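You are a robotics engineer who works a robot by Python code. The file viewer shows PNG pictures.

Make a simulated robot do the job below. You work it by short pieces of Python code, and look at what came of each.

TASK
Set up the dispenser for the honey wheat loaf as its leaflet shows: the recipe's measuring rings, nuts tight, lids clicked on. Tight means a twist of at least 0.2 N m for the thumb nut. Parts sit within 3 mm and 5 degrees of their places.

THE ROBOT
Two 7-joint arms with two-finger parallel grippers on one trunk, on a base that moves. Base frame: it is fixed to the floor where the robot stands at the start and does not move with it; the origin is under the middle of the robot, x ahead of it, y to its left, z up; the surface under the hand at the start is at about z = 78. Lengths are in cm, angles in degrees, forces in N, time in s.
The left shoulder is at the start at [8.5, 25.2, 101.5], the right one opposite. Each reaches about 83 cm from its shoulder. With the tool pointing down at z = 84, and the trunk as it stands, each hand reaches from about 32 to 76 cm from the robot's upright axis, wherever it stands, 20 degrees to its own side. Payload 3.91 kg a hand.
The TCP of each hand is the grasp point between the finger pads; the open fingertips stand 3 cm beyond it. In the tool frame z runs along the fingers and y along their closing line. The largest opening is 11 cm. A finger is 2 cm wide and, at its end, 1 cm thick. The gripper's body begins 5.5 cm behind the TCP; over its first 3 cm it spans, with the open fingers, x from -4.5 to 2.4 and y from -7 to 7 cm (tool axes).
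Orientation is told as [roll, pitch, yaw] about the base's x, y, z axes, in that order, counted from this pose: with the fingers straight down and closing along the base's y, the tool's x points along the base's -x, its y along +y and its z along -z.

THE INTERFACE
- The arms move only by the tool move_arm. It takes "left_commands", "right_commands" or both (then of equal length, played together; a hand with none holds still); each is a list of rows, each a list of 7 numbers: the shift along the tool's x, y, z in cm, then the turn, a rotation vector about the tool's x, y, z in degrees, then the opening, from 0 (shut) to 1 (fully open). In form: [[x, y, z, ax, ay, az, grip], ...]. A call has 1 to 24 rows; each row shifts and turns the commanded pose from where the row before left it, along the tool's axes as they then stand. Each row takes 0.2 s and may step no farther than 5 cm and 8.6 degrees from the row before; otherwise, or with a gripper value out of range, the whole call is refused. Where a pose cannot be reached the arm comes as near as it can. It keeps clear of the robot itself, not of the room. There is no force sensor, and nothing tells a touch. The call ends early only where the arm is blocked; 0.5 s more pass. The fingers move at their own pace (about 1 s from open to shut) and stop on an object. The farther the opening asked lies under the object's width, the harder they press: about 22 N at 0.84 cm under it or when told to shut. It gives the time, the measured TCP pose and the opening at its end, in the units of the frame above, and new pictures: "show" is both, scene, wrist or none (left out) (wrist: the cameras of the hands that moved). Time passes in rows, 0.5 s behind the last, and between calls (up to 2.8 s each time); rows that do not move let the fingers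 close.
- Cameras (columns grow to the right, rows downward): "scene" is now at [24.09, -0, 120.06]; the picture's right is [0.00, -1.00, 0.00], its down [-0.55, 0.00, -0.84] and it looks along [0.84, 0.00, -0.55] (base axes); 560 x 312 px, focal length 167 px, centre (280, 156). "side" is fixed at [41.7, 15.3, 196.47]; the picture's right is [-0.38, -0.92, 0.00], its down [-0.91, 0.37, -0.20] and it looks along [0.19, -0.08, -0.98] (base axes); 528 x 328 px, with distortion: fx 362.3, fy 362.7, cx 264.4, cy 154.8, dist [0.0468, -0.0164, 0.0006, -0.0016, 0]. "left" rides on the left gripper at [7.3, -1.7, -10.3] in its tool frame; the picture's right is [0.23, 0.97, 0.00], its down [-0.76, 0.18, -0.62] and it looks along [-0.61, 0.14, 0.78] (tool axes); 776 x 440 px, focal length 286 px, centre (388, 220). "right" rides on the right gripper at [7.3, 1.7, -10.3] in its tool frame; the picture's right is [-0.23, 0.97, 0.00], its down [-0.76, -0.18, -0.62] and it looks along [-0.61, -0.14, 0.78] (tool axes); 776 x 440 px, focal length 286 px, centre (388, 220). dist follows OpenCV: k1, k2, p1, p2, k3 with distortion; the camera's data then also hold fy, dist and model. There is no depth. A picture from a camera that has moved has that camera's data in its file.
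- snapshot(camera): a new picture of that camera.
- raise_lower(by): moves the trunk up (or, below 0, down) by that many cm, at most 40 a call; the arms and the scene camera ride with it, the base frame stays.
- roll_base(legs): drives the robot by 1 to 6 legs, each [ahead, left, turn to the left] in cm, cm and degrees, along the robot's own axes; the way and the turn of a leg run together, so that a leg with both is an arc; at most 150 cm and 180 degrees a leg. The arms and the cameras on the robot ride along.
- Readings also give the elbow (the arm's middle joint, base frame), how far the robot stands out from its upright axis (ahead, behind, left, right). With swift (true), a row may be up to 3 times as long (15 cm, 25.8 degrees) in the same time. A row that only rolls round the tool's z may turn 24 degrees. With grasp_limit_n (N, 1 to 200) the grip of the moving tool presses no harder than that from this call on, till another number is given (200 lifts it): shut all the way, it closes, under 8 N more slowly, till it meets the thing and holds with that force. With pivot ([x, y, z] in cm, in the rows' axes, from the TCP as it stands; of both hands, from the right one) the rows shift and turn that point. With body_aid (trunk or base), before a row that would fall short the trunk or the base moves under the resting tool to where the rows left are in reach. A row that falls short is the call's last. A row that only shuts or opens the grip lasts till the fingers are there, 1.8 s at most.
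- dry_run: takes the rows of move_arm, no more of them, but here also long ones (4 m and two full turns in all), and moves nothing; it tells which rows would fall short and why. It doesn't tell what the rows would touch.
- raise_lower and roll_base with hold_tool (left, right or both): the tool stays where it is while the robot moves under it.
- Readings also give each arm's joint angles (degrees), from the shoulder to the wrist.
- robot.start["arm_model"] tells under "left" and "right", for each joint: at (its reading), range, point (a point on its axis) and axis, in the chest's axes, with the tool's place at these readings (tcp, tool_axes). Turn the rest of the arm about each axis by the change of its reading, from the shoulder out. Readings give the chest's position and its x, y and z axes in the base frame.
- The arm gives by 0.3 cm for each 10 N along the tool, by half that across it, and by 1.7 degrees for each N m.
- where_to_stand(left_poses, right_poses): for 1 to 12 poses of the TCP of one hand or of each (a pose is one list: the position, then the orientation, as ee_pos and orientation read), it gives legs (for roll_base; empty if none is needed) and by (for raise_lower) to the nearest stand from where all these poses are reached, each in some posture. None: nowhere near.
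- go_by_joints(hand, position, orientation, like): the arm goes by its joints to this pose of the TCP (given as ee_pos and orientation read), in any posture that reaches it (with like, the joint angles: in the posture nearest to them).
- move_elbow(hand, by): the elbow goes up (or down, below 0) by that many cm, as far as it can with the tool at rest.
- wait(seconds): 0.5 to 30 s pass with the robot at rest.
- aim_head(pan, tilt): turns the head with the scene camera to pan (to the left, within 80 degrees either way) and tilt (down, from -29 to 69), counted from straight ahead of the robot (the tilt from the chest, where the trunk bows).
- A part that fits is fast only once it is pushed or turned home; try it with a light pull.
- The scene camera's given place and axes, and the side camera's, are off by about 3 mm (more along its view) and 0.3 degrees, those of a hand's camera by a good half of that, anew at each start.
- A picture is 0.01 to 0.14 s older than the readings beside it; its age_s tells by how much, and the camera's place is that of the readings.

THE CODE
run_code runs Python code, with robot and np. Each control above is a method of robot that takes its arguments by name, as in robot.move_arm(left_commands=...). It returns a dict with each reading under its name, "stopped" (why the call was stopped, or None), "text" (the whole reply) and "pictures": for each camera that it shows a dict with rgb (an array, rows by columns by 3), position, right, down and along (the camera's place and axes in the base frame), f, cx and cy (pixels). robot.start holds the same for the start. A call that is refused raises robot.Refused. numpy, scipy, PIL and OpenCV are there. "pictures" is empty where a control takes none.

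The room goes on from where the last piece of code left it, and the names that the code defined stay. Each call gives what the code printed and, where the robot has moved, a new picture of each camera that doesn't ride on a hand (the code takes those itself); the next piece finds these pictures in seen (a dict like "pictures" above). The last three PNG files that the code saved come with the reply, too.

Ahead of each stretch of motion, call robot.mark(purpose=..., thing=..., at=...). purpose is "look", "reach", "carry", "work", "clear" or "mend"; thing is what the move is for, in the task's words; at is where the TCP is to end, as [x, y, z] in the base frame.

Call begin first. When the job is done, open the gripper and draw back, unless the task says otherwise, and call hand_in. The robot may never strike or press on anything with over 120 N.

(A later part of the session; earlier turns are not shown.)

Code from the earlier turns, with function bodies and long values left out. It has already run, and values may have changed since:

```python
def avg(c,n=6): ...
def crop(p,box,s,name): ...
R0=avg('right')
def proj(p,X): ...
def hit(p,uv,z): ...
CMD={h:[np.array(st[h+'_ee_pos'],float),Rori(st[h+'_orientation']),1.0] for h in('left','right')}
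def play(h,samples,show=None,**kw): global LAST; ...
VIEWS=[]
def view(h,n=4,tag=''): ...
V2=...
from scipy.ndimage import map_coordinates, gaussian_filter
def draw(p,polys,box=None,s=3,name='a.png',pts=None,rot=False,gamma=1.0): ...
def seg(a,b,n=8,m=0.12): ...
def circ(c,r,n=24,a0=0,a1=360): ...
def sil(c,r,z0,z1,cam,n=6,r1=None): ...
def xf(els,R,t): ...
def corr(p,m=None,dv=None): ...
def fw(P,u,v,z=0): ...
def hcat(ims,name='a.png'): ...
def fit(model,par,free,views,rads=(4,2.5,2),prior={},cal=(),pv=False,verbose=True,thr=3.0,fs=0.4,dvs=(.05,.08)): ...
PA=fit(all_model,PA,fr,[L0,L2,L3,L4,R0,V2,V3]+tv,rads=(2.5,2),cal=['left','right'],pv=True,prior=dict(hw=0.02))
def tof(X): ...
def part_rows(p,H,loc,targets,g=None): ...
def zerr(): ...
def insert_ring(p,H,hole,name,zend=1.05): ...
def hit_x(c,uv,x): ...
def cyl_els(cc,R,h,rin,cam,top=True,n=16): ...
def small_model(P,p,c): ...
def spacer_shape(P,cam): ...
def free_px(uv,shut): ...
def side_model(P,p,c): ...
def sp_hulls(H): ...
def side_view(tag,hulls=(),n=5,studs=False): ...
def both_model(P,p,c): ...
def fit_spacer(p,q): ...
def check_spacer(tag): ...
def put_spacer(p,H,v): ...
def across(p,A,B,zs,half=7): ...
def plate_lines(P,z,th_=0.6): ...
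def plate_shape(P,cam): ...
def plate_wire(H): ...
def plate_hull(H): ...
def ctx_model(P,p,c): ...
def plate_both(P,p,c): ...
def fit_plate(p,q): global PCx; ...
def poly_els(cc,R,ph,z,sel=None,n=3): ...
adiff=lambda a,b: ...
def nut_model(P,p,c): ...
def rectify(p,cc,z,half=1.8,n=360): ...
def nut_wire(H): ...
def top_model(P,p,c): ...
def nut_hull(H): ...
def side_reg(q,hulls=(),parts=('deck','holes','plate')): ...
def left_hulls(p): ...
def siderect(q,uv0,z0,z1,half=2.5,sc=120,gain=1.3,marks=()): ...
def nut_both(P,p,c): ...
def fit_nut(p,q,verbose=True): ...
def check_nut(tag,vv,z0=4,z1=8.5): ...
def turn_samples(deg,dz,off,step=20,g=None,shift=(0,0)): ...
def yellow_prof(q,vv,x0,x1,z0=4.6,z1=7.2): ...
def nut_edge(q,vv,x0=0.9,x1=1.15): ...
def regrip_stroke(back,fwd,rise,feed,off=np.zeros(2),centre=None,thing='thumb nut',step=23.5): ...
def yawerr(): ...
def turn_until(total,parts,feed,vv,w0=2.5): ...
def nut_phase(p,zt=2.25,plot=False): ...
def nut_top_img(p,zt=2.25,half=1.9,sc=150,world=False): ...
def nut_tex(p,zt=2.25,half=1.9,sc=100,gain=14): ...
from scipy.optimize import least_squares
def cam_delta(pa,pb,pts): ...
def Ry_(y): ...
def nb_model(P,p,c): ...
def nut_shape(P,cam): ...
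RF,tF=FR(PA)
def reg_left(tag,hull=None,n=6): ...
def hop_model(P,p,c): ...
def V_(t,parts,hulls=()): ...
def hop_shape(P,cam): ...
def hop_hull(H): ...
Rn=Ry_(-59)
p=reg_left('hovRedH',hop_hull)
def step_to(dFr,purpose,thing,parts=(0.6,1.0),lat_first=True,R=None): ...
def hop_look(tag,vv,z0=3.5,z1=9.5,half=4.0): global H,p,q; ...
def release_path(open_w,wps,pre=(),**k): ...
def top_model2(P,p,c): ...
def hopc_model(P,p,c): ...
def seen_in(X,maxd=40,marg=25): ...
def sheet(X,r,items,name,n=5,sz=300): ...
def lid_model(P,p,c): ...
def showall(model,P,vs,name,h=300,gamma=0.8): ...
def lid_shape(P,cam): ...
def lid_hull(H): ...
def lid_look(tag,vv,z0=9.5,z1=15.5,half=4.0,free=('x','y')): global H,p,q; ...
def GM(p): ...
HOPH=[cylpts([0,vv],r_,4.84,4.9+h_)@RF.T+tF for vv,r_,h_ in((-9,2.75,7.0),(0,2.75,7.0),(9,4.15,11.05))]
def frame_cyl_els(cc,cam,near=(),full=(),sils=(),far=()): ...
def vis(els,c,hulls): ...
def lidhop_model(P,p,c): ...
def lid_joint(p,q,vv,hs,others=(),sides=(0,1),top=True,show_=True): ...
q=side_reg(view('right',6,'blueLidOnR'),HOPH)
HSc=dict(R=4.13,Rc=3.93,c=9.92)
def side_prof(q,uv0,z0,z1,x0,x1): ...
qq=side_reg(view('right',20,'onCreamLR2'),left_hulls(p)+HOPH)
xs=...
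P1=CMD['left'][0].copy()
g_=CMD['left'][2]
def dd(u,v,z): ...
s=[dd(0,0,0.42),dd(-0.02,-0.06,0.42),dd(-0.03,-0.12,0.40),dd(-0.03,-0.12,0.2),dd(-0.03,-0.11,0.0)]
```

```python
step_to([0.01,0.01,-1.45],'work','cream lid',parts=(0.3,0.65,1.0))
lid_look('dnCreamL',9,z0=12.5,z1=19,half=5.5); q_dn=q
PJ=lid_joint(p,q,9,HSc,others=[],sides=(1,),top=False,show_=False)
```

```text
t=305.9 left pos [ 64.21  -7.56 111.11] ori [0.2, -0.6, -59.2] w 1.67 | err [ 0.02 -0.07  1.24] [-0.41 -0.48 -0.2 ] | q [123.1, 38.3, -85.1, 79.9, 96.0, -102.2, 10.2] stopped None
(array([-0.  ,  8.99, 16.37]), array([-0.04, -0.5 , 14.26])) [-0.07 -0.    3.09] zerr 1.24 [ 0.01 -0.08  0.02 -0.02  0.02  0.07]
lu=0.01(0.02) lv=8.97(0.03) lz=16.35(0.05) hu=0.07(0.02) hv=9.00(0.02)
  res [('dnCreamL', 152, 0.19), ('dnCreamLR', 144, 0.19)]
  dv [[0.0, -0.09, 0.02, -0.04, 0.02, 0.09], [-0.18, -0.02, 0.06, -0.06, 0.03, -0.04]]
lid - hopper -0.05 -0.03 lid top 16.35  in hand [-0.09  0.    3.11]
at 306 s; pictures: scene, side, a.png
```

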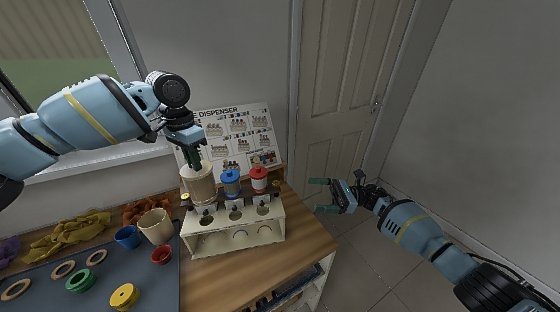

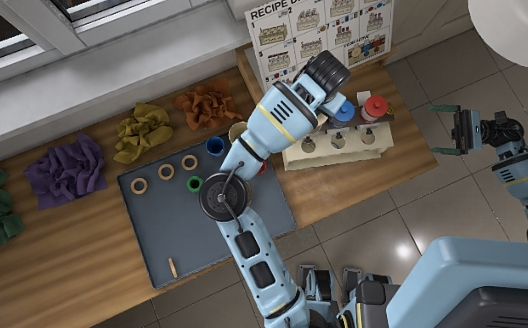

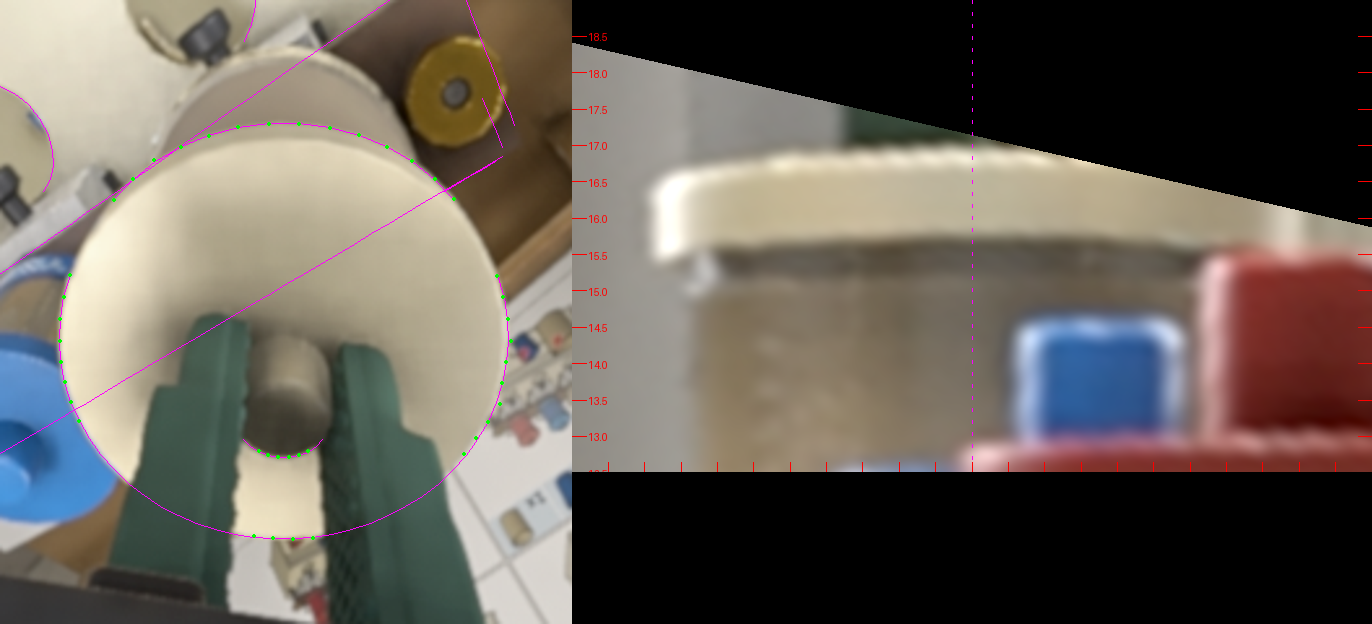

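```python
step_to([0,0,1.65],'work','cream lid',parts=(0.6,1.0))
p=view('left',4,'pullCreamL'); q=side_reg(view('right',8,'pullCreamLR'),left_hulls(p)+HOPH); print(zerr())
hcat([siderect(q_dn,(0,9),3.5,17.5,half=5,sc=65),siderect(q,(0,9),3.5,17.5,half=5,sc=65)],'a.png')
```

```text
t=306.7 left pos [ 64.19  -7.57 111.35] ori [-0.1, -0.1, -59.3] w 1.67 | err [-0.   -0.08 -0.17] [-0.14  0.03 -0.3 ] | q [123.5, 38.1, -84.7, 79.7, 96.4, -103.1, 10.2] stopped None
-0.16832977832896745
at 307 s; pictures: scene, side, a.png
```

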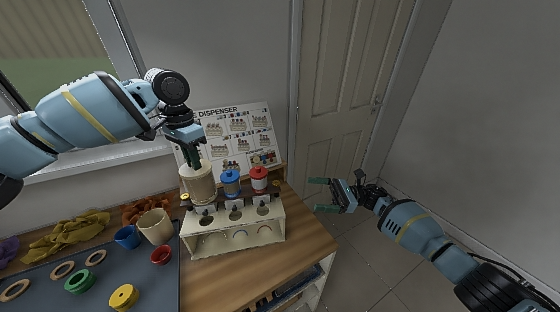

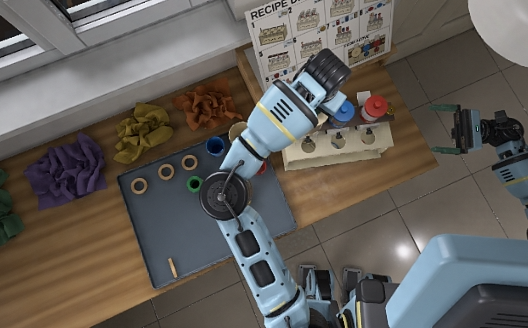

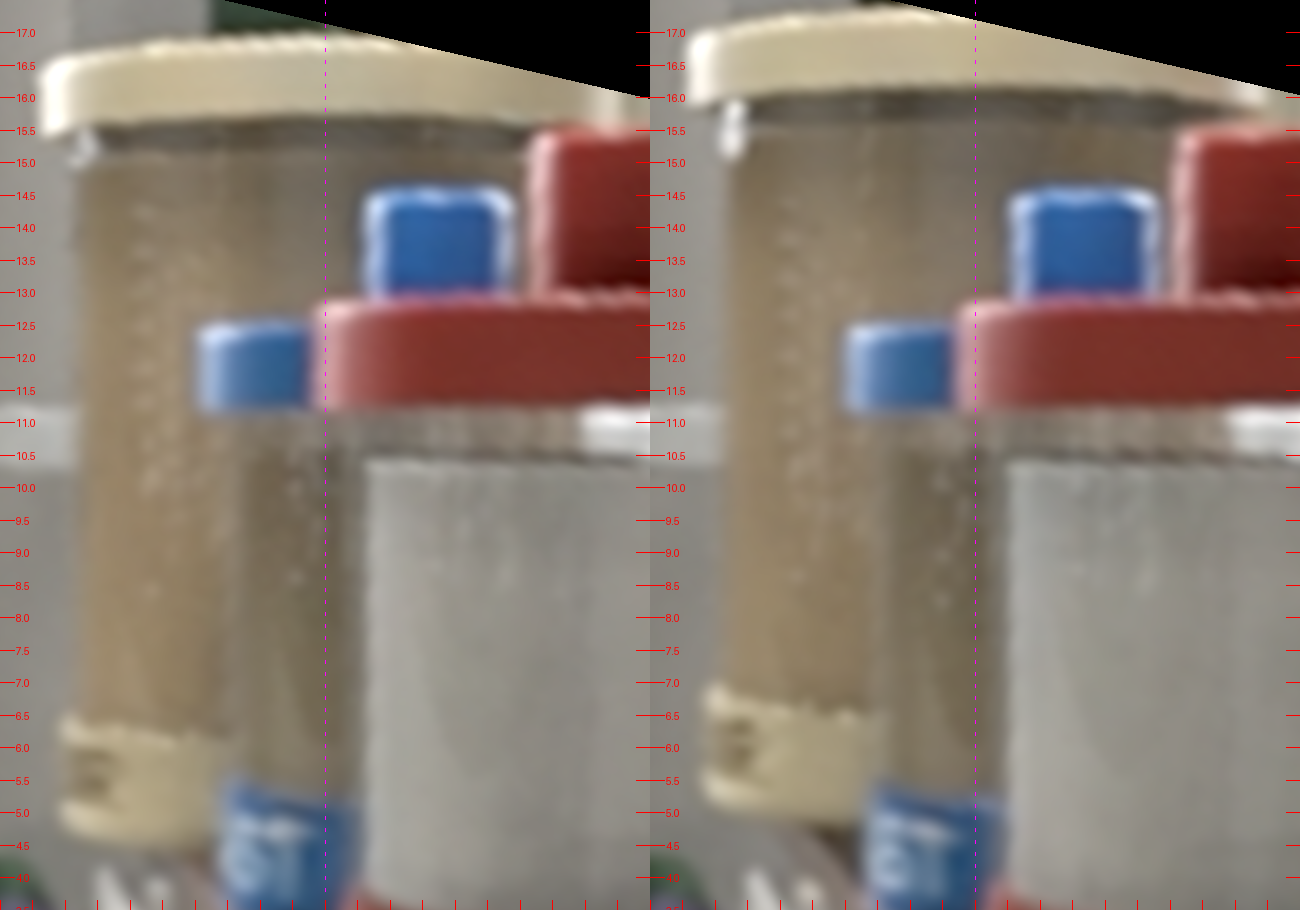

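```python
VW={v['tag']:v for v in VIEWS}
for nm,X,r,f in(('red',(61.3,9.4,80.5),4,'a.png'),('blue',(71.3,19.3,82),5.5,'b.png'),('cream',(70.5,10.2,84),7.5,'c.png')):
    it=sorted(seen_in(X,45),key=lambda a:a[2])[:10]; print(nm,[(a[0],a[3].round().tolist()) for a in it]); sheet(X,r,it,f)
```

```text
red [('gripRedH', [64.0, 33.0, 96.0]), ('setS1', [57.0, -7.0, 107.0]), ('preRedH', [64.0, 33.0, 102.0]), ('tB6', [72.0, 1.0, 110.0]), ('hovS1', [56.0, -7.0, 108.0]), ('preA', [44.0, 32.0, 97.0]), ('relCream', [57.0, -7.0, 108.0]), ('tB5a', [69.0, -8.0, 110.0]), ('hovCream', [58.0, -8.0, 112.0]), ('setS2b', [54.0, -16.0, 107.0])]
blue [('preNutA', [55.0, 35.0, 95.0]), ('gripRedL', [48.0, 15.0, 93.0]), ('hovNB', [55.0, 40.0, 104.0]), ('tB7', [72.0, -5.0, 110.0]), ('tB4', [72.0, -6.0, 110.0]), ('tB2', [72.0, -6.0, 110.0]), ('tB3', [72.0, -6.0, 110.0]), ('tB1', [72.0, -6.0, 110.0]), ('hovSp1', [55.0, -1.0, 110.0]), ('setS1', [57.0, -7.0, 107.0])]
cream [('tB7', [72.0, -5.0, 110.0]), ('tB4', [72.0, -6.0, 110.0]), ('tB2', [72.0, -6.0, 110.0]), ('tB3', [72.0, -6.0, 110.0]), ('tB1', [72.0, -6.0, 110.0]), ('setS1', [57.0, -7.0, 107.0]), ('tB5a', [69.0, -8.0, 110.0]), ('hovSp1', [55.0, -1.0, 110.0]), ('onNB2', [69.0, -9.0, 110.0]), ('onNB', [69.0, -9.0, 110.0])]
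at 307 s; pictures: a.png, b.png, c.png
```

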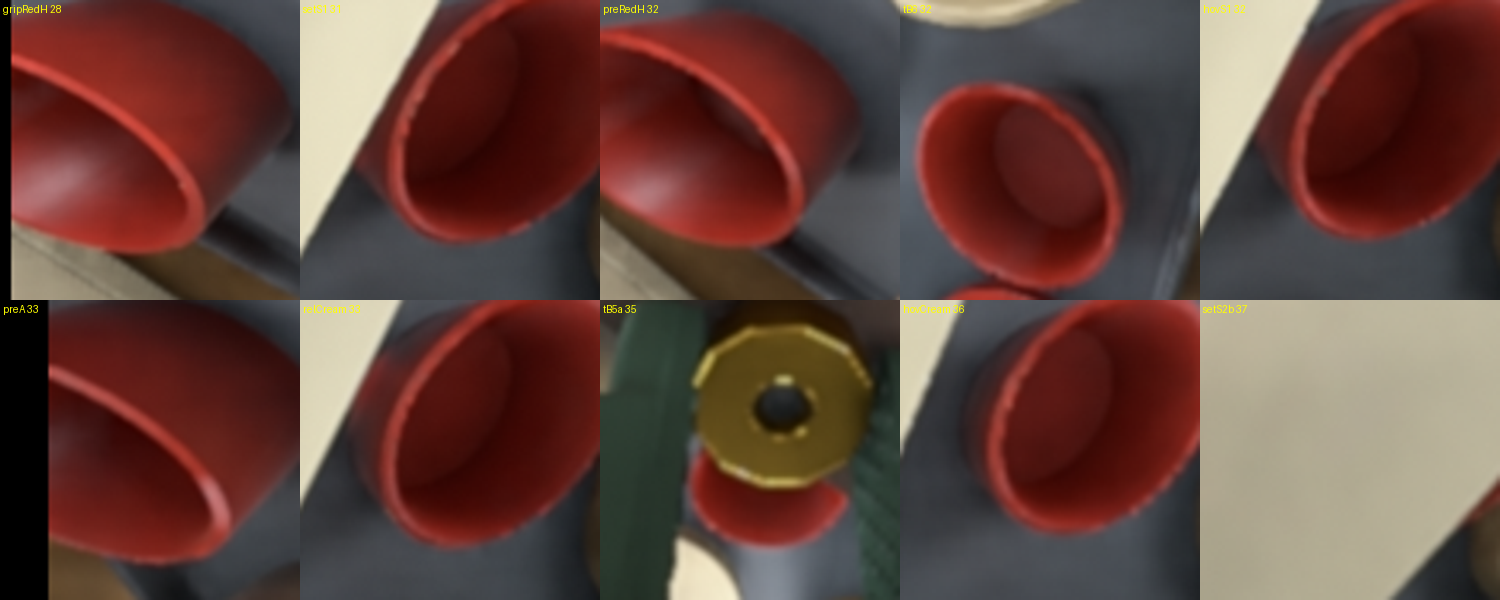

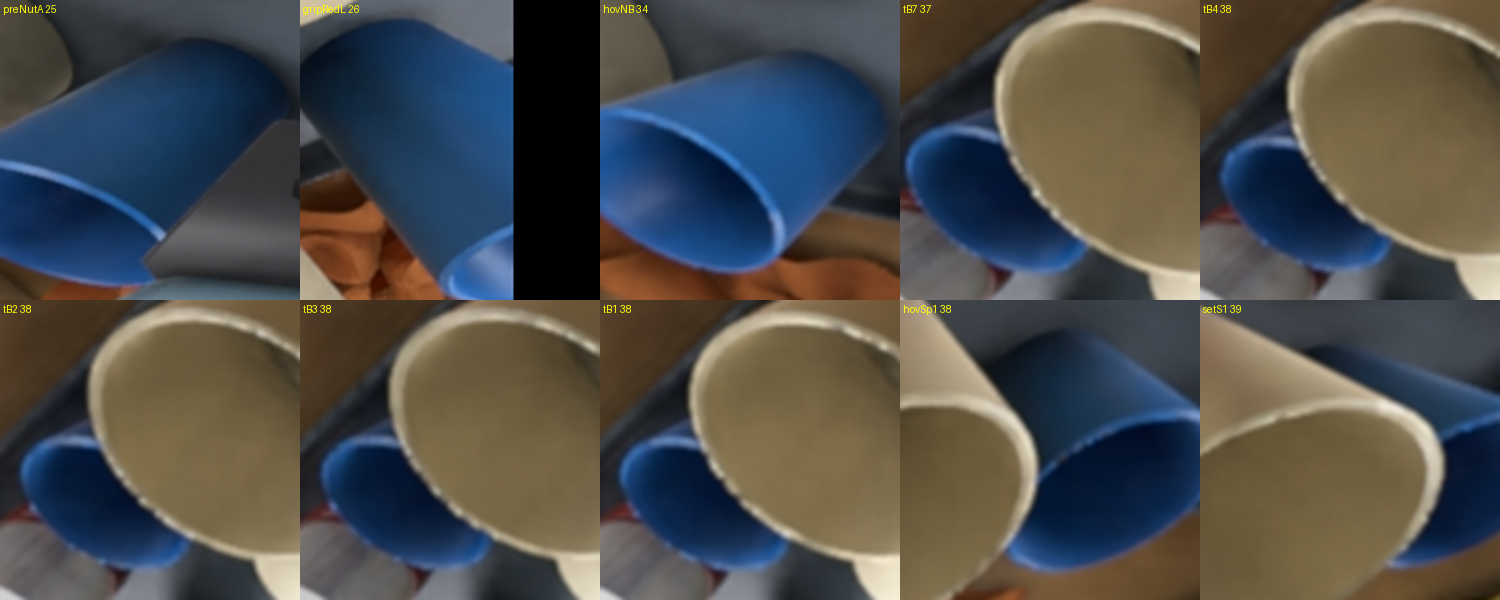

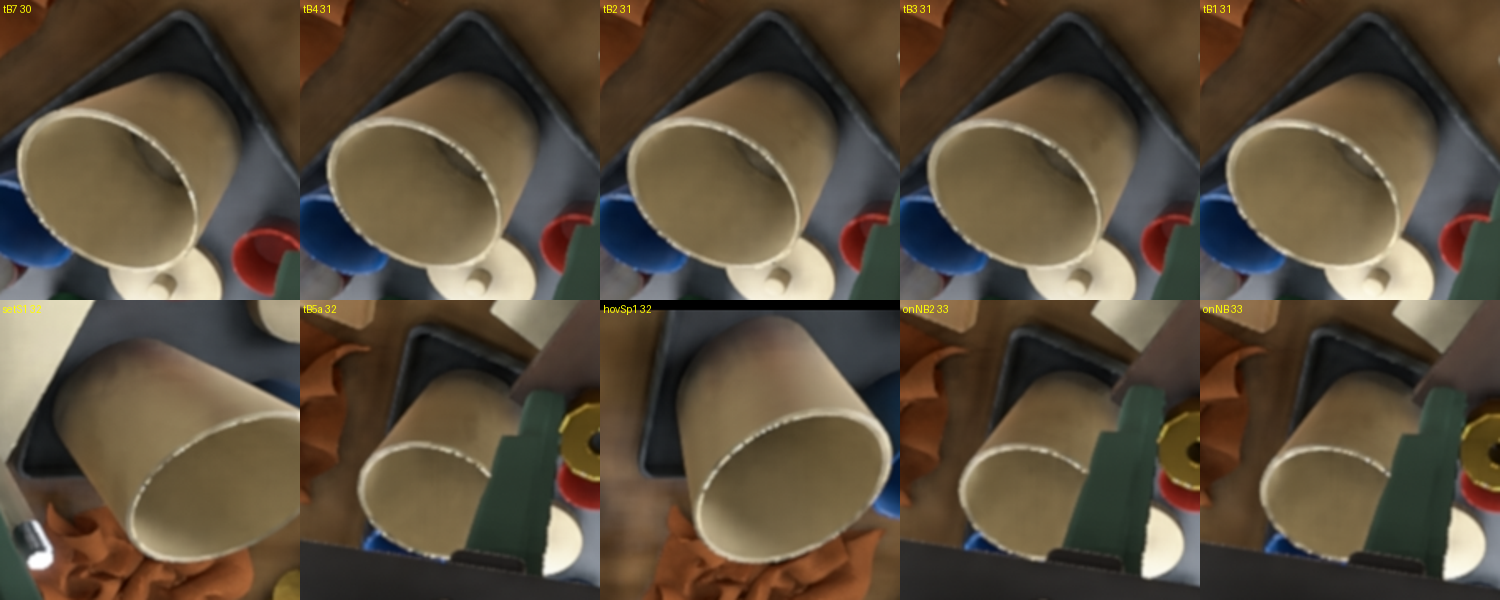

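```python
def cup_model(P,p,c):
    cam=c['position']; cc=np.array([P['x'],P['y']]); a=np.degrees(np.arctan2(cam[1]-cc[1],cam[0]-cc[0])); E=p['parts']; e=[]
    if 'top' in E: e+=[circ([*cc,P['zt']],P['R'],30,a+95,a+265)]
    if 'in' in E: e+=[circ([*cc,P['zt']],P['R']-P['w'],14,a-60,a+60)]
    if 'bot' in E: e+=[circ([*cc,78.42],P['Rb'],16,a-60,a+60)]
    if 'sil' in E: e+=sil(cc,P['Rb']+0.1*(P['R']-P['Rb']),78.42+0.1*(P['zt']-78.42),78.42+0.9*(P['zt']-78.42),cam,10,r1=P['Rb']+0.9*(P['R']-P['Rb']))
    return e
CP={}
vs=[V_('preRedH',('top','in','bot','sil')),V_('tB6',('top','in')),V_('hovCream',('top','in')),V_('gripRedH',('in','bot','sil')),V_('gripRedL',('in','bot'))]
P_=fit(cup_model,dict(x=61.0,y=9.4,zt=82.4,R=2.8,Rb=2.3,w=0.22),['x','y','zt','R'],vs,rads=(8,6,4))
CP['red']=fit(cup_model,P_,['x','y','zt','R','Rb','w'],vs,rads=(3,2),pv=True,dvs=(.08,.1)); showall(cup_model,CP['red'],vs,'a.png',h=240)
vs=[V_('hovNB',('top','in','bot','sil')),V_('preNutA',('in','bot','sil')),V_('gripRedL',('bot','sil')),V_('hovSp1',('in',)),V_('gripCreamL',('bot',))]
P_=fit(cup_model,dict(x=71.2,y=19.3,zt=86.2,R=2.8,Rb=2.5,w=0.22),['x','y','zt','R'],vs,rads=(8,6,4))
CP['blue']=fit(cup_model,P_,['x','y','zt','R','Rb'],vs,rads=(3,2),pv=True,dvs=(.08,.1)); showall(cup_model,CP['blue'],vs,'b.png',h=240)
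vs=[V_('tB7',('top','in','bot','sil')),V_('hovSp1',('top','in','bot','sil')),V_('setS1',('top','in','bot','sil')),V_('hovNB',('bot',)),V_('preRedH',('bot',))]
P_=fit(cup_model,dict(x=70.7,y=10.2,zt=88.7,R=4.3,Rb=4.0,w=0.25),['x','y','zt','R'],vs,rads=(8,6,4))
CP['cream']=fit(cup_model,P_,['x','y','zt','R','Rb','w'],vs,rads=(3,2),pv=True,dvs=(.08,.1)); showall(cup_model,CP['cream'],vs,'c.png',h=270)
```

```text
x=60.43(0.01) y=9.38(0.01) zt=81.96(0.01) R=2.78(0.01)
  res [('preRedH', 79, 0.6), ('tB6', 44, 1.34), ('hovCream', 44, 1.28), ('gripRedH', 39, 0.89), ('gripRedL', 13, 3.16)]
x=60.42(0.05) y=9.36(0.05) zt=81.91(0.02) R=2.80(0.01) Rb=2.16(0.02) w=0.27(0.03)
  res [('preRedH', 79, 0.2), ('tB6', 44, 0.76), ('hovCream', 43, 0.59), ('gripRedH', 40, 0.12), ('gripRedL', 13, 0.16)]
  dv [[0.07, 0.0, -0.04, 0.0, -0.02, -0.02], [0.08, -0.04, 0.04, 0.01, 0.09, 0.05], [0.03, -0.02, 0.02, 0.01, 0.0, -0.0], [-0.03, 0.05, -0.01, -0.03, -0.02, -0.03], [-0.05, -0.08, 0.02, 0.04, -0.02, -0.01]]
x=71.38(0.01) y=19.31(0.01) zt=86.36(0.02) R=2.90(0.02)
  res [('hovNB', 55, 1.17), ('preNutA', 21, 1.13), ('gripRedL', 25, 1.22), ('hovSp1', 5, 1.0), ('gripCreamL', 10, 0.63)]
x=71.16(0.06) y=19.50(0.05) zt=86.37(0.04) R=3.09(0.02) Rb=2.23(0.02)
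  res [('hovNB', 49, 0.15), ('preNutA', 20, 0.2), ('gripRedL', 26, 0.24), ('hovSp1', 5, 0.83), ('gripCreamL', 11, 0.08)]
  dv [[-0.01, 0.01, 0.0, -0.01, -0.0, -0.0], [0.03, -0.02, 0.03, 0.02, 0.03, 0.01], [0.01, -0.03, -0.03, 0.02, 0.03, -0.01], [-0.03, -0.02, 0.02, 0.01, -0.03, -0.02], [-0.01, 0.04, 0.0, -0.02, -0.0, 0.01]]
x=69.87(0.01) y=10.59(0.01) zt=89.18(0.01) R=4.14(0.01)
  res [('tB7', 79, 0.31), ('hovSp1', 73, 0.33), ('setS1', 76, 0.44), ('hovNB', 13, 2.97), ('preRedH', 7, 3.95)]
x=69.99(0.05) y=10.69(0.05) zt=88.81(0.03) R=4.26(0.01) Rb=3.87(0.02) w=0.38(0.02)
  res [('tB7', 75, 0.17), ('hovSp1', 77, 0.11), ('setS1', 78, 0.14), ('hovNB', 12, 0.1), ('preRedH', 7, 0.42)]
  dv [[-0.05, -0.05, -0.0, 0.05, -0.02, 0.02], [-0.02, -0.05, -0.02, 0.07, 0.02, 0.01], [-0.06, -0.08, -0.03, 0.06, -0.01, -0.04], [0.07, -0.04, 0.06, 0.01, 0.1, 0.05], [0.02, 0.07, 0.03, -0.05, 0.03, -0.03]]
at 307 s; pictures: a.png, b.png, c.png
```

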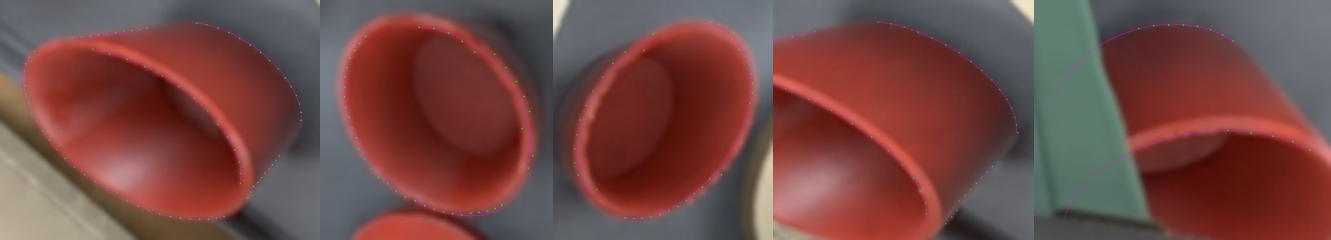

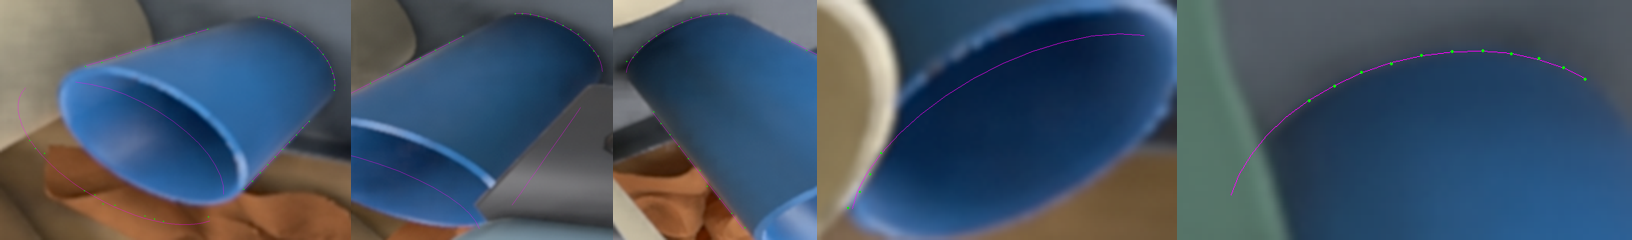

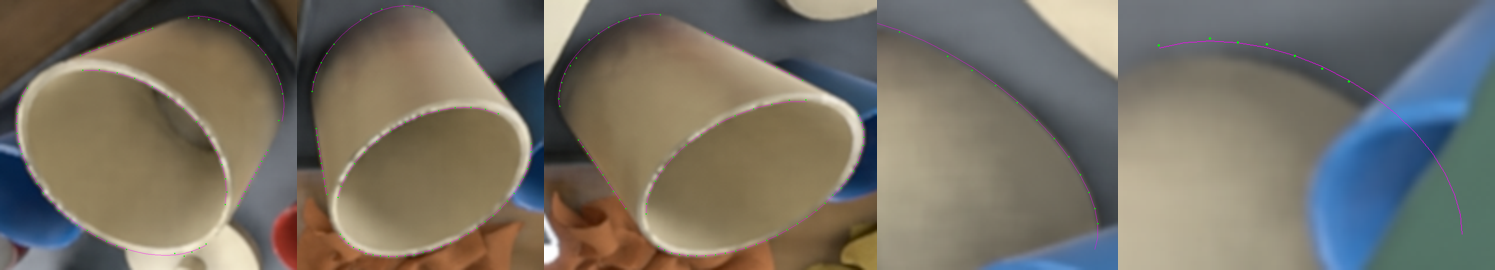

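```python
vs=[V_('hovNB',('top','in','bot','sil')),V_('preNutA',('top','in','bot','sil')),V_('gripRedL',('bot','sil')),V_('hovSp1',('in',)),V_('gripCreamL',('bot',))]
P_=fit(cup_model,dict(x=71.16,y=19.5,zt=85.5,R=2.8,Rb=2.23,w=0.25),['x','y','zt','R'],vs,rads=(4,3))
CP['blue']=fit(cup_model,P_,['x','y','zt','R','Rb'],vs,rads=(3,2),pv=True,dvs=(.08,.1)); showall(cup_model,CP['blue'],vs[:4],'a.png',h=240)
for X in [fw(PA,-4,0,-12.5)]:
    it=sorted(seen_in(X,70,5),key=lambda a:a[2]); print([(a[0],tof(a[3]).round().tolist()) for a in it])
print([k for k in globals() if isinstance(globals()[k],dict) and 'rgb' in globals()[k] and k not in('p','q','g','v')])
```

```text
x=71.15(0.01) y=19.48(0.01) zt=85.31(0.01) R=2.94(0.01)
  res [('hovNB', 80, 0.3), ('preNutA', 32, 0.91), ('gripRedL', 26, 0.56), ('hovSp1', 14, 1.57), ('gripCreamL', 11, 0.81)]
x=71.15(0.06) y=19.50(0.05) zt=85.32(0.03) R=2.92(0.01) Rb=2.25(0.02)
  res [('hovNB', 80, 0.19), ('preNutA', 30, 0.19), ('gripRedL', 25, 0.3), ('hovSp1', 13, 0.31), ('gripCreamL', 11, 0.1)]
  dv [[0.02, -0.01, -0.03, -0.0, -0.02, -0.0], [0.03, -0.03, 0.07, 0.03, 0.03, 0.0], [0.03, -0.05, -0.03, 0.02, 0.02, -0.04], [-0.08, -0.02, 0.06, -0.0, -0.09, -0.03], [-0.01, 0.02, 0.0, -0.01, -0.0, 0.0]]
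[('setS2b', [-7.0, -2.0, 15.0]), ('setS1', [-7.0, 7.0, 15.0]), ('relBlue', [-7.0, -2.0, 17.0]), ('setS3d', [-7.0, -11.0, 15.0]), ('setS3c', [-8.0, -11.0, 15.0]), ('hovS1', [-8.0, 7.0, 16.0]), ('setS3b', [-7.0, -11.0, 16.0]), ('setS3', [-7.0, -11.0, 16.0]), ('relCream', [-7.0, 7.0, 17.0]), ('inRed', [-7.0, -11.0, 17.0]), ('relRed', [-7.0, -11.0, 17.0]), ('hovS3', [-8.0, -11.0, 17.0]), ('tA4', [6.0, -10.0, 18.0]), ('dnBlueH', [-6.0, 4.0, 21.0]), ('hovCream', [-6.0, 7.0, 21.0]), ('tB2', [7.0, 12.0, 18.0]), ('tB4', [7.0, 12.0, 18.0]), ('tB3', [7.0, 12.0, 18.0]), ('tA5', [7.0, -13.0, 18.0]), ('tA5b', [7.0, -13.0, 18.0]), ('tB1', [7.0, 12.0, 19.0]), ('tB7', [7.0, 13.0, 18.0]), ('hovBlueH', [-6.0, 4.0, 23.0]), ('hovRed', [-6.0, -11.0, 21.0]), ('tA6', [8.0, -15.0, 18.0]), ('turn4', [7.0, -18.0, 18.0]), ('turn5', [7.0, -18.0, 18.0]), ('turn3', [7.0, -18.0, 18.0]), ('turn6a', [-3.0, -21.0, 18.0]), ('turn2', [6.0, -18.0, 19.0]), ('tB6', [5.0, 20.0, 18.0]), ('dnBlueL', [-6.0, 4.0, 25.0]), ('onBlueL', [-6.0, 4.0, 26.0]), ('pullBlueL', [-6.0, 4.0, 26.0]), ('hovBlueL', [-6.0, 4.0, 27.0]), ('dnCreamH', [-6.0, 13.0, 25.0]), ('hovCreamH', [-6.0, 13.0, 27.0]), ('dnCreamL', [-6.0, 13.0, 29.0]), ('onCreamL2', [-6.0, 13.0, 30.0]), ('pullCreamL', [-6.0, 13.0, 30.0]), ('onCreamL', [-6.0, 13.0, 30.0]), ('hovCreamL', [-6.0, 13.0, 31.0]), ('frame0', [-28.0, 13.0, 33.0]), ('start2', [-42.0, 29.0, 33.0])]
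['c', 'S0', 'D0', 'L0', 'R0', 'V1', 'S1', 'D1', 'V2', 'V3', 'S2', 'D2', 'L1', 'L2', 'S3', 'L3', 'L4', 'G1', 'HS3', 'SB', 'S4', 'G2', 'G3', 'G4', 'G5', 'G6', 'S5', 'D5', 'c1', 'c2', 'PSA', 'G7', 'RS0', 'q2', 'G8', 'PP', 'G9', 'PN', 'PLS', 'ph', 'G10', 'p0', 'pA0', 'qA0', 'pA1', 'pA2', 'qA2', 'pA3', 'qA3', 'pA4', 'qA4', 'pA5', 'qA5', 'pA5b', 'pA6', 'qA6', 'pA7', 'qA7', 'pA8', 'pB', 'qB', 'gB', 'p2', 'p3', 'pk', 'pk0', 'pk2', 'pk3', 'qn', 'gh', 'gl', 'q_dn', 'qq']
at 307 s; pictures: a.png
```

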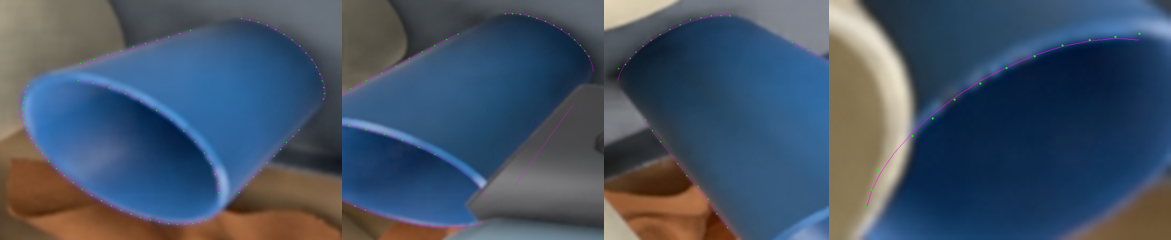

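```python
Sn=avg('scene',16); print(Sn['position'])
for nm in ('R0','V2','V1','V3','L2','L1'):
    v=globals()[nm]; print(nm,v.get('tag'),v.get('hand'),tof(v['position']).round(1),proj(corr(v),np.array([fw(PA,-5,0,-12.5)])).round())
crop(Sn,(165,160,305,270),10,'a.png')
crop(VW['frame0'],(200,0,640,300),3.2,'b.png')
crop(V2,(0,0,776,440),1.8,'c.png')
```

```text
[ 18.58 -12.9  137.25]
R0 R0 right [-28.4   2.9  35.8] [[370. 155.]]
V2 strip right [-24.5  -3.9  12.3] [[402.  -8.]]
V1 leaflet right [-6.8 -7.4 26.1] [[ 431. -682.]]
V3 high right [-24.5  -4.   28. ] [[ 379. -129.]]
L2 frame0 left [-28.2  12.6  33.7] [[315. 159.]]
L1 start2 left [-41.9  29.3  33.7] [[131. 138.]]
at 307 s; pictures: a.png, b.png, c.png
```

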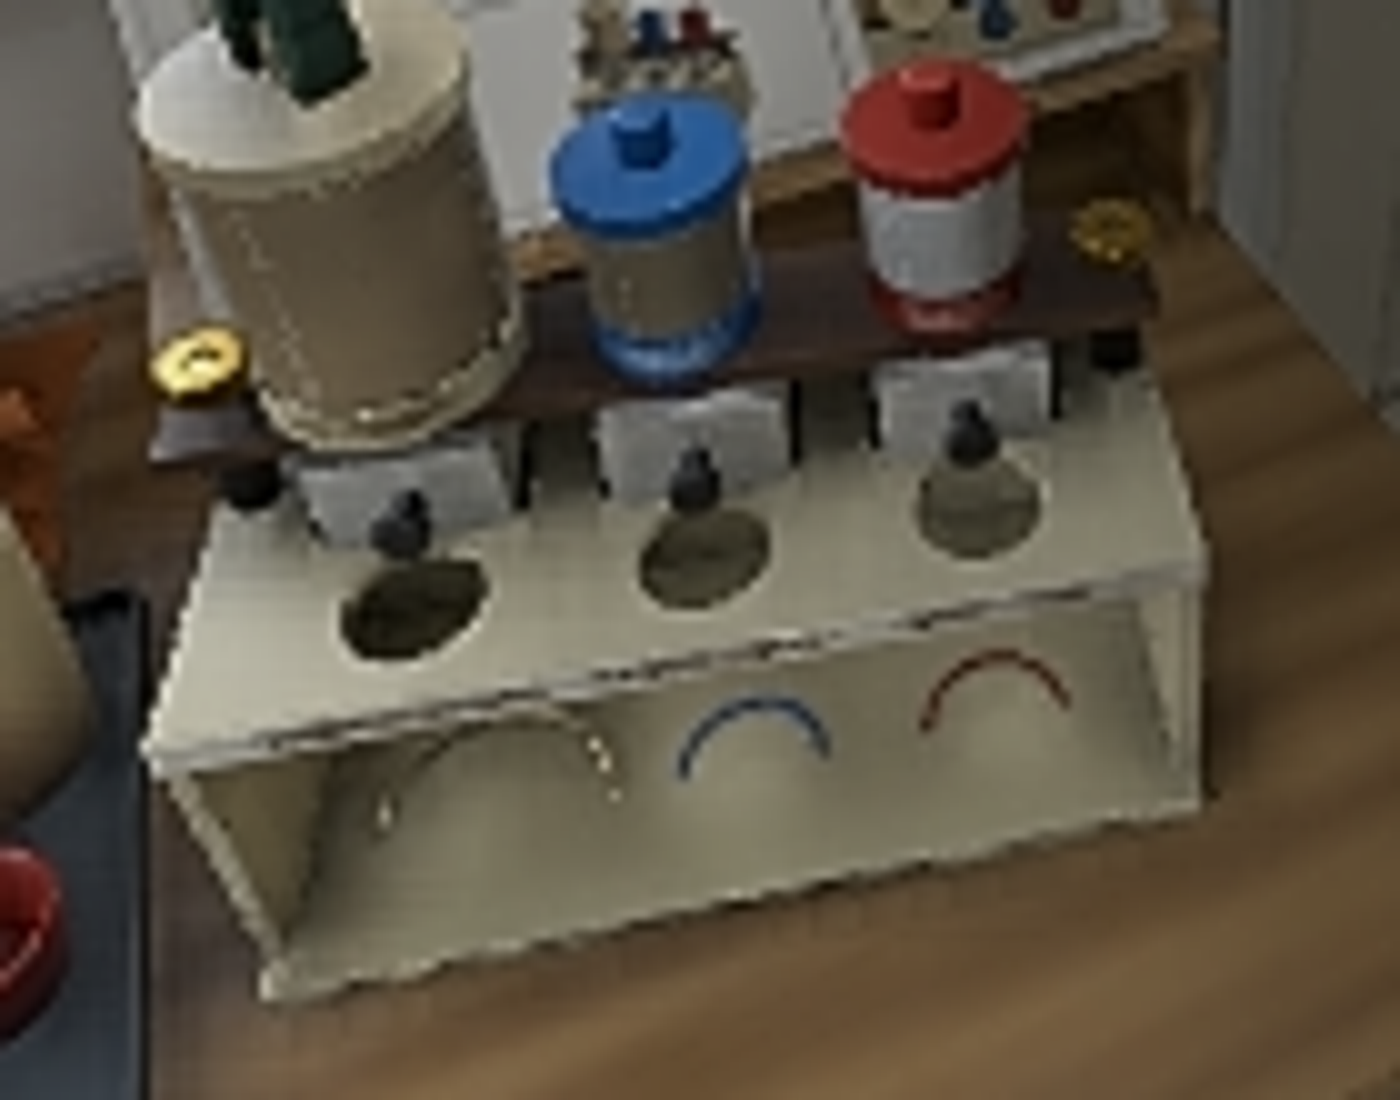

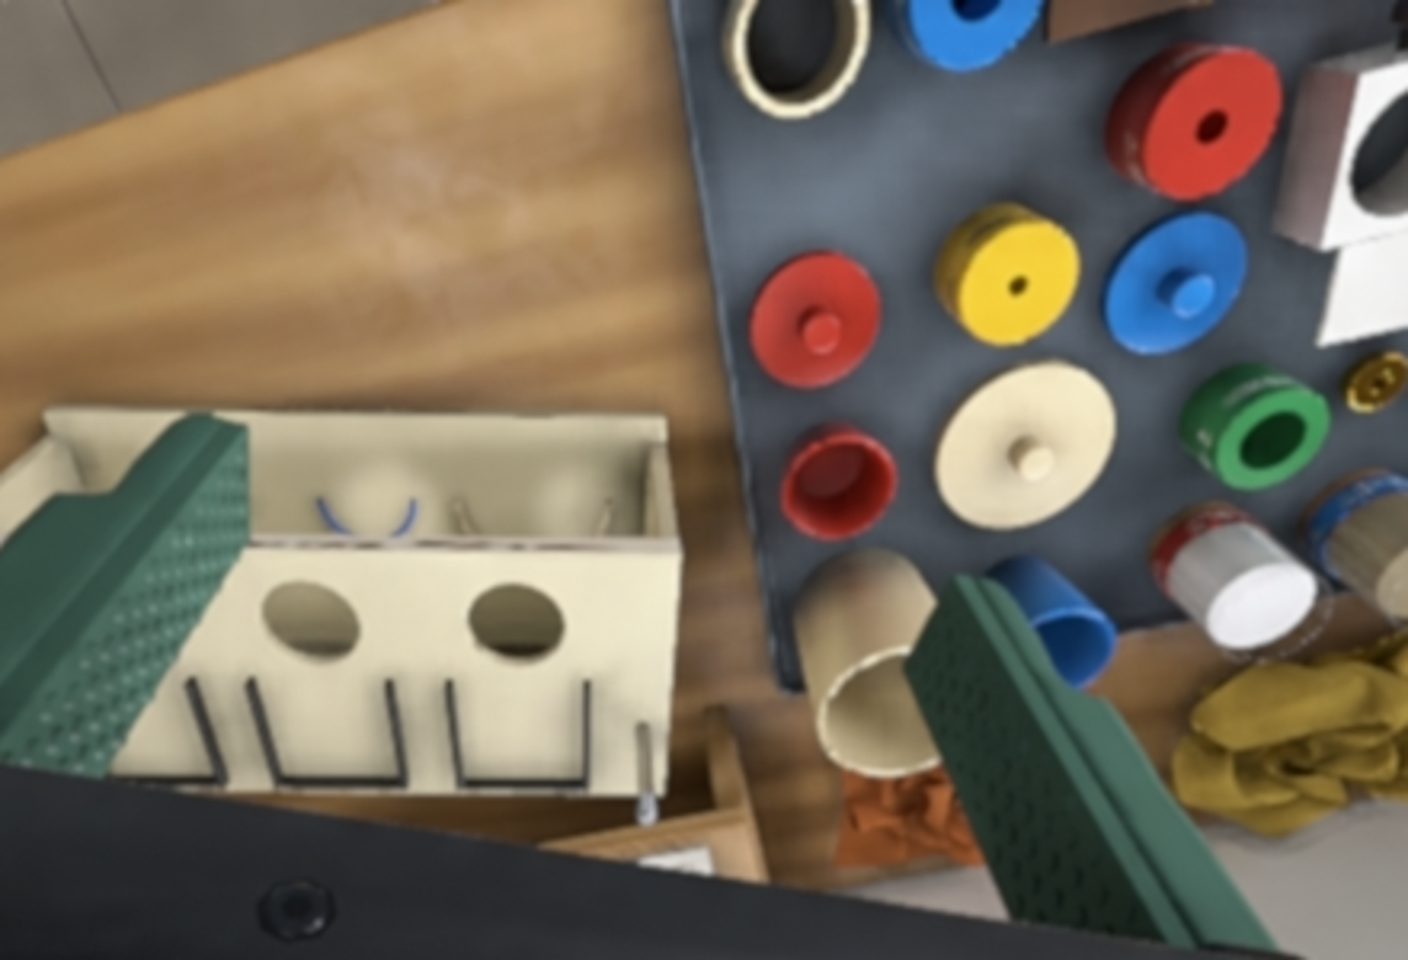

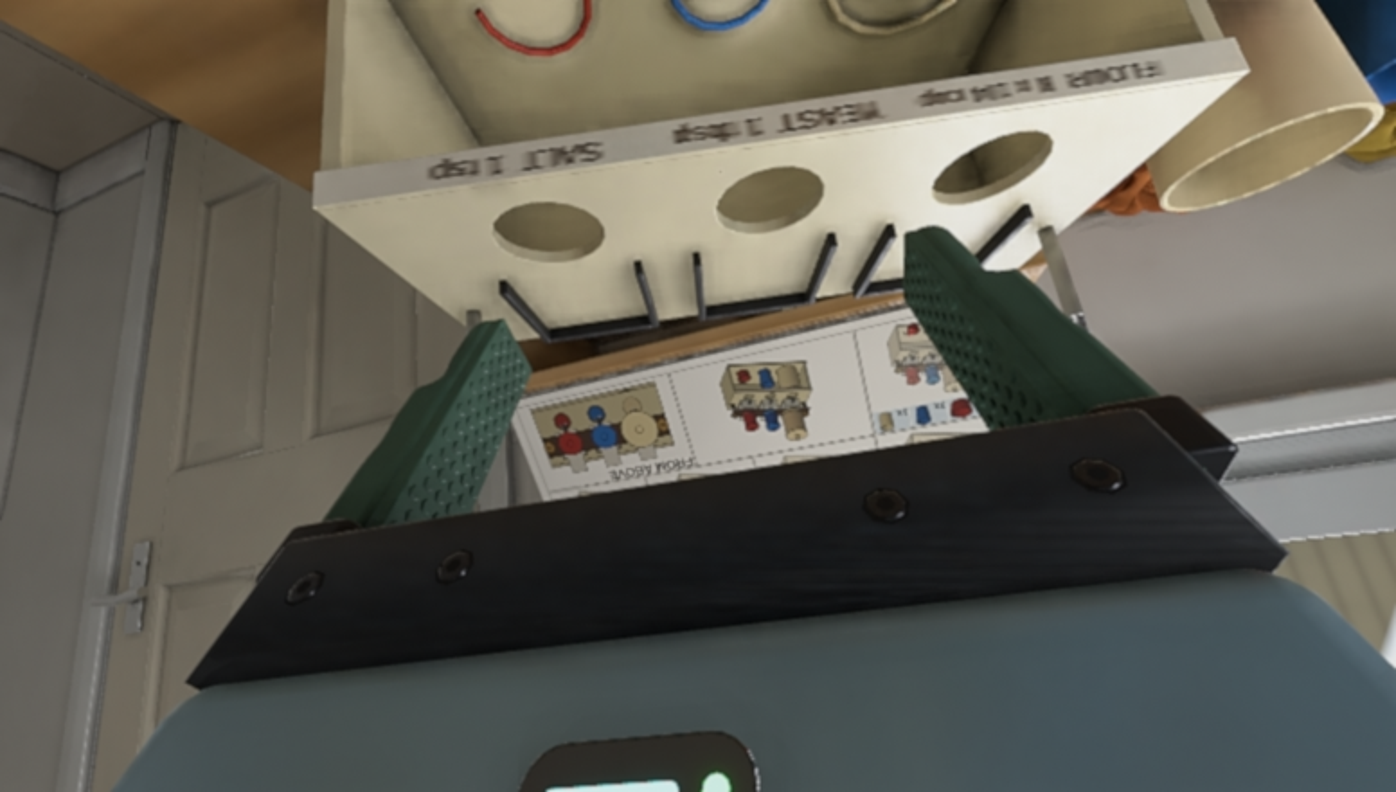

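```python
def arc_pix(v,vv,col,r=2.45,z=-12.6,tol=1.0):
    c=corr(v); rgb=v['rgb'].astype(float); sc={'r':(rgb[...,0]-rgb[...,1])/(rgb.sum(-1)+20),'b':(rgb[...,2]-rgb[...,0])/(rgb.sum(-1)+20)}[col]
    X=circ([-5.7,vv,z],r,60,-80,80)[0]@RF.T+tF; uv=proj(c,X); Xo=circ([-5.7,vv,z],r+tol,60,-80,80)[0]@RF.T+tF; uo=proj(c,Xo); out=[]
    t=np.linspace(-1,1,41)
    for a,b in zip(uv,uo):
        pts=a+(b-a)*t[:,None]
        if pts.min()<2 or pts[:,0].max()>rgb.shape[1]-2 or pts[:,1].max()>rgb.shape[0]-2: continue
        y=map_coordinates(sc,[pts[:,1]-0.5,pts[:,0]-0.5],order=1); b0=max(y[:3].mean(),y[-3:].mean()); 
        if y.max()-b0>0.07 and abs(y[:3].mean()-y[-3:].mean())<0.025: w=np.clip(y-b0-0.3*(y.max()-b0),0,None); out.append((pts*w[:,None]).sum(0)/w.sum())
    return np.array(out)
cands=[('R0',R0),('V2',V2),('frame0',VW['frame0']),('start2',VW['start2'])]+[(t,VW[t]) for t in ('hovRedH','hovRedL','dnRedH','hovBlueH','hovBlueL','hovRed','relRed','hovS3','setS3','relBlue','hovBlue','hovS2','hovCreamH','hovCreamL')]
data=[]
for nm,v in cands:
    for vv,col in((-9,'r'),(0,'b')):
        a=arc_pix(v,vv,col)
        if len(a)>4: data.append((nm,v,vv,a)); print(nm,vv,len(a))
def res(x):
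    out=[]
    for nm,v,vv,a in data:
        c=corr(v); X=np.array([tof(hit(c,u,x[0]+tF[2])) for u in a]); k=0 if vv==-9 else 1
        out.append(np.hypot(X[:,0]-x[1],X[:,1]-vv-x[2])-x[3+k])
    return np.concatenate(out)
r=least_squares(res,[-12.6,-5.7,0,2.45,2.45],loss='soft_l1',f_scale=0.05); print(r.x.round(2),np.std(r.fun).round(3))
i=0
for nm,v,vv,a in data: print(nm,vv,r.fun[i:i+len(a)].mean().round(2),r.fun[i:i+len(a)].std().round(2)); i+=len(a)
```

```text
R0 -9 24
R0 0 25
V2 -9 56
frame0 0 31
start2 -9 29
start2 0 27
hovRedH -9 24
hovRedL -9 19
dnRedH -9 25
hovBlueH 0 12
hovBlueL 0 15
hovRed -9 40
relRed -9 59
hovS3 -9 47
setS3 -9 59
relBlue 0 36
hovBlue -9 18
hovBlue 0 30
hovS2 -9 14
hovS2 0 32
hovCreamH -9 7
hovCreamL -9 5
[-12.22  -5.67  -0.01   2.53   2.53] 0.058
R0 -9 -0.0 0.01
R0 0 -0.02 0.03
V2 -9 -0.04 0.02
frame0 0 -0.02 0.02
start2 -9 0.04 0.07
start2 0 0.02 0.05
hovRedH -9 -0.0 0.04
hovRedL -9 -0.02 0.06
dnRedH -9 -0.05 0.04
hovBlueH 0 -0.03 0.03
hovBlueL 0 -0.04 0.05
hovRed -9 0.0 0.04
relRed -9 0.08 0.05
hovS3 -9 -0.0 0.02
setS3 -9 -0.01 0.03
relBlue 0 0.12 0.07
hovBlue -9 0.01 0.02
hovBlue 0 -0.01 0.02
hovS2 -9 0.04 0.01
hovS2 0 -0.01 0.03
hovCreamH -9 -0.02 0.01
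hovCreamL -9 -0.03 0.01
at 307 s; pictures: none, as the robot has not moved
```

```python
def box_model(P,p,c):
    cam=RF.T@(c['position']-tF); E=p['parts']; e=[]; zt=-13.56
    if 'strip' in E: e+=[seg([-9.32,-15.5,P['zs']],[-9.32,15.5,P['zs']],40,0.02)]
    if 'stop' in E: e+=[seg([-9.32,-15.5,0],[-9.32,15.5,0],30,0.02)]
    if 'base' in E: e+=[seg([P['ub'],-15.5,zt],[P['ub'],15.5,zt],40,0.02)]
    if 'btop' in E: e+=[seg([P['ub'],-14.5,P['zf']],[P['ub'],14.5,P['zf']],30,0.02)]
    for s,k in((1,'L'),(-1,'R')):
        if 'wo'+k in E: e+=[seg([P['uw'],s*P['vo'],-12.3],[P['uw'],s*P['vo'],-2],16,0.02)]
        if 'wi'+k in E: e+=[seg([P['uw'],s*P['vi'],-12.3],[P['uw'],s*P['vi'],-3],16,0.02)]
        if 'fl'+k in E: e+=[seg([P['uw']+0.3,s*P['vi'],P['zf']],[-2,s*P['vi'],P['zf']],12,0.02)]
    return xf(e,RF,tF)
PBx=dict(zs=-1.3,ub=-10.3,zf=-12.6,uw=-9.2,vo=16.,vi=15.0)
def wire(P):
    L=[]; zt=-13.56
    L+=[[[-9.32,-16,0],[-9.32,16,0],[-9.32,16,P['zs']],[-9.32,-16,P['zs']],[-9.32,-16,0]]]
    L+=[[[P['ub'],-16,zt],[P['ub'],16,zt],[P['ub'],16,P['zf']],[P['ub'],-16,P['zf']],[P['ub'],-16,zt]]]
    for s in(1,-1): L+=[[[P['uw'],s*P['vo'],P['zs']],[P['uw'],s*P['vo'],P['zf']],[P['uw'],s*P['vi'],P['zf']],[P['uw'],s*P['vi'],P['zs']]],[[P['uw'],s*P['vi'],P['zf']],[3.5,s*P['vi'],P['zf']]],[[P['ub'],s*16,P['zf']],[4.5,s*16,P['zf']]]]
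    return [np.array(l,float)@RF.T+tF for l in L]
draw(corr(R0),wire(PBx),(230,100,500,260),5.5,'a.png')
draw(corr(V2),wire(PBx),(160,0,720,140),2.7,'b.png')
draw(corr(VW['frame0']),wire(PBx),(200,110,430,200),6.5,'c.png')
```

```text
at 307 s; pictures: a.png, b.png, c.png
```

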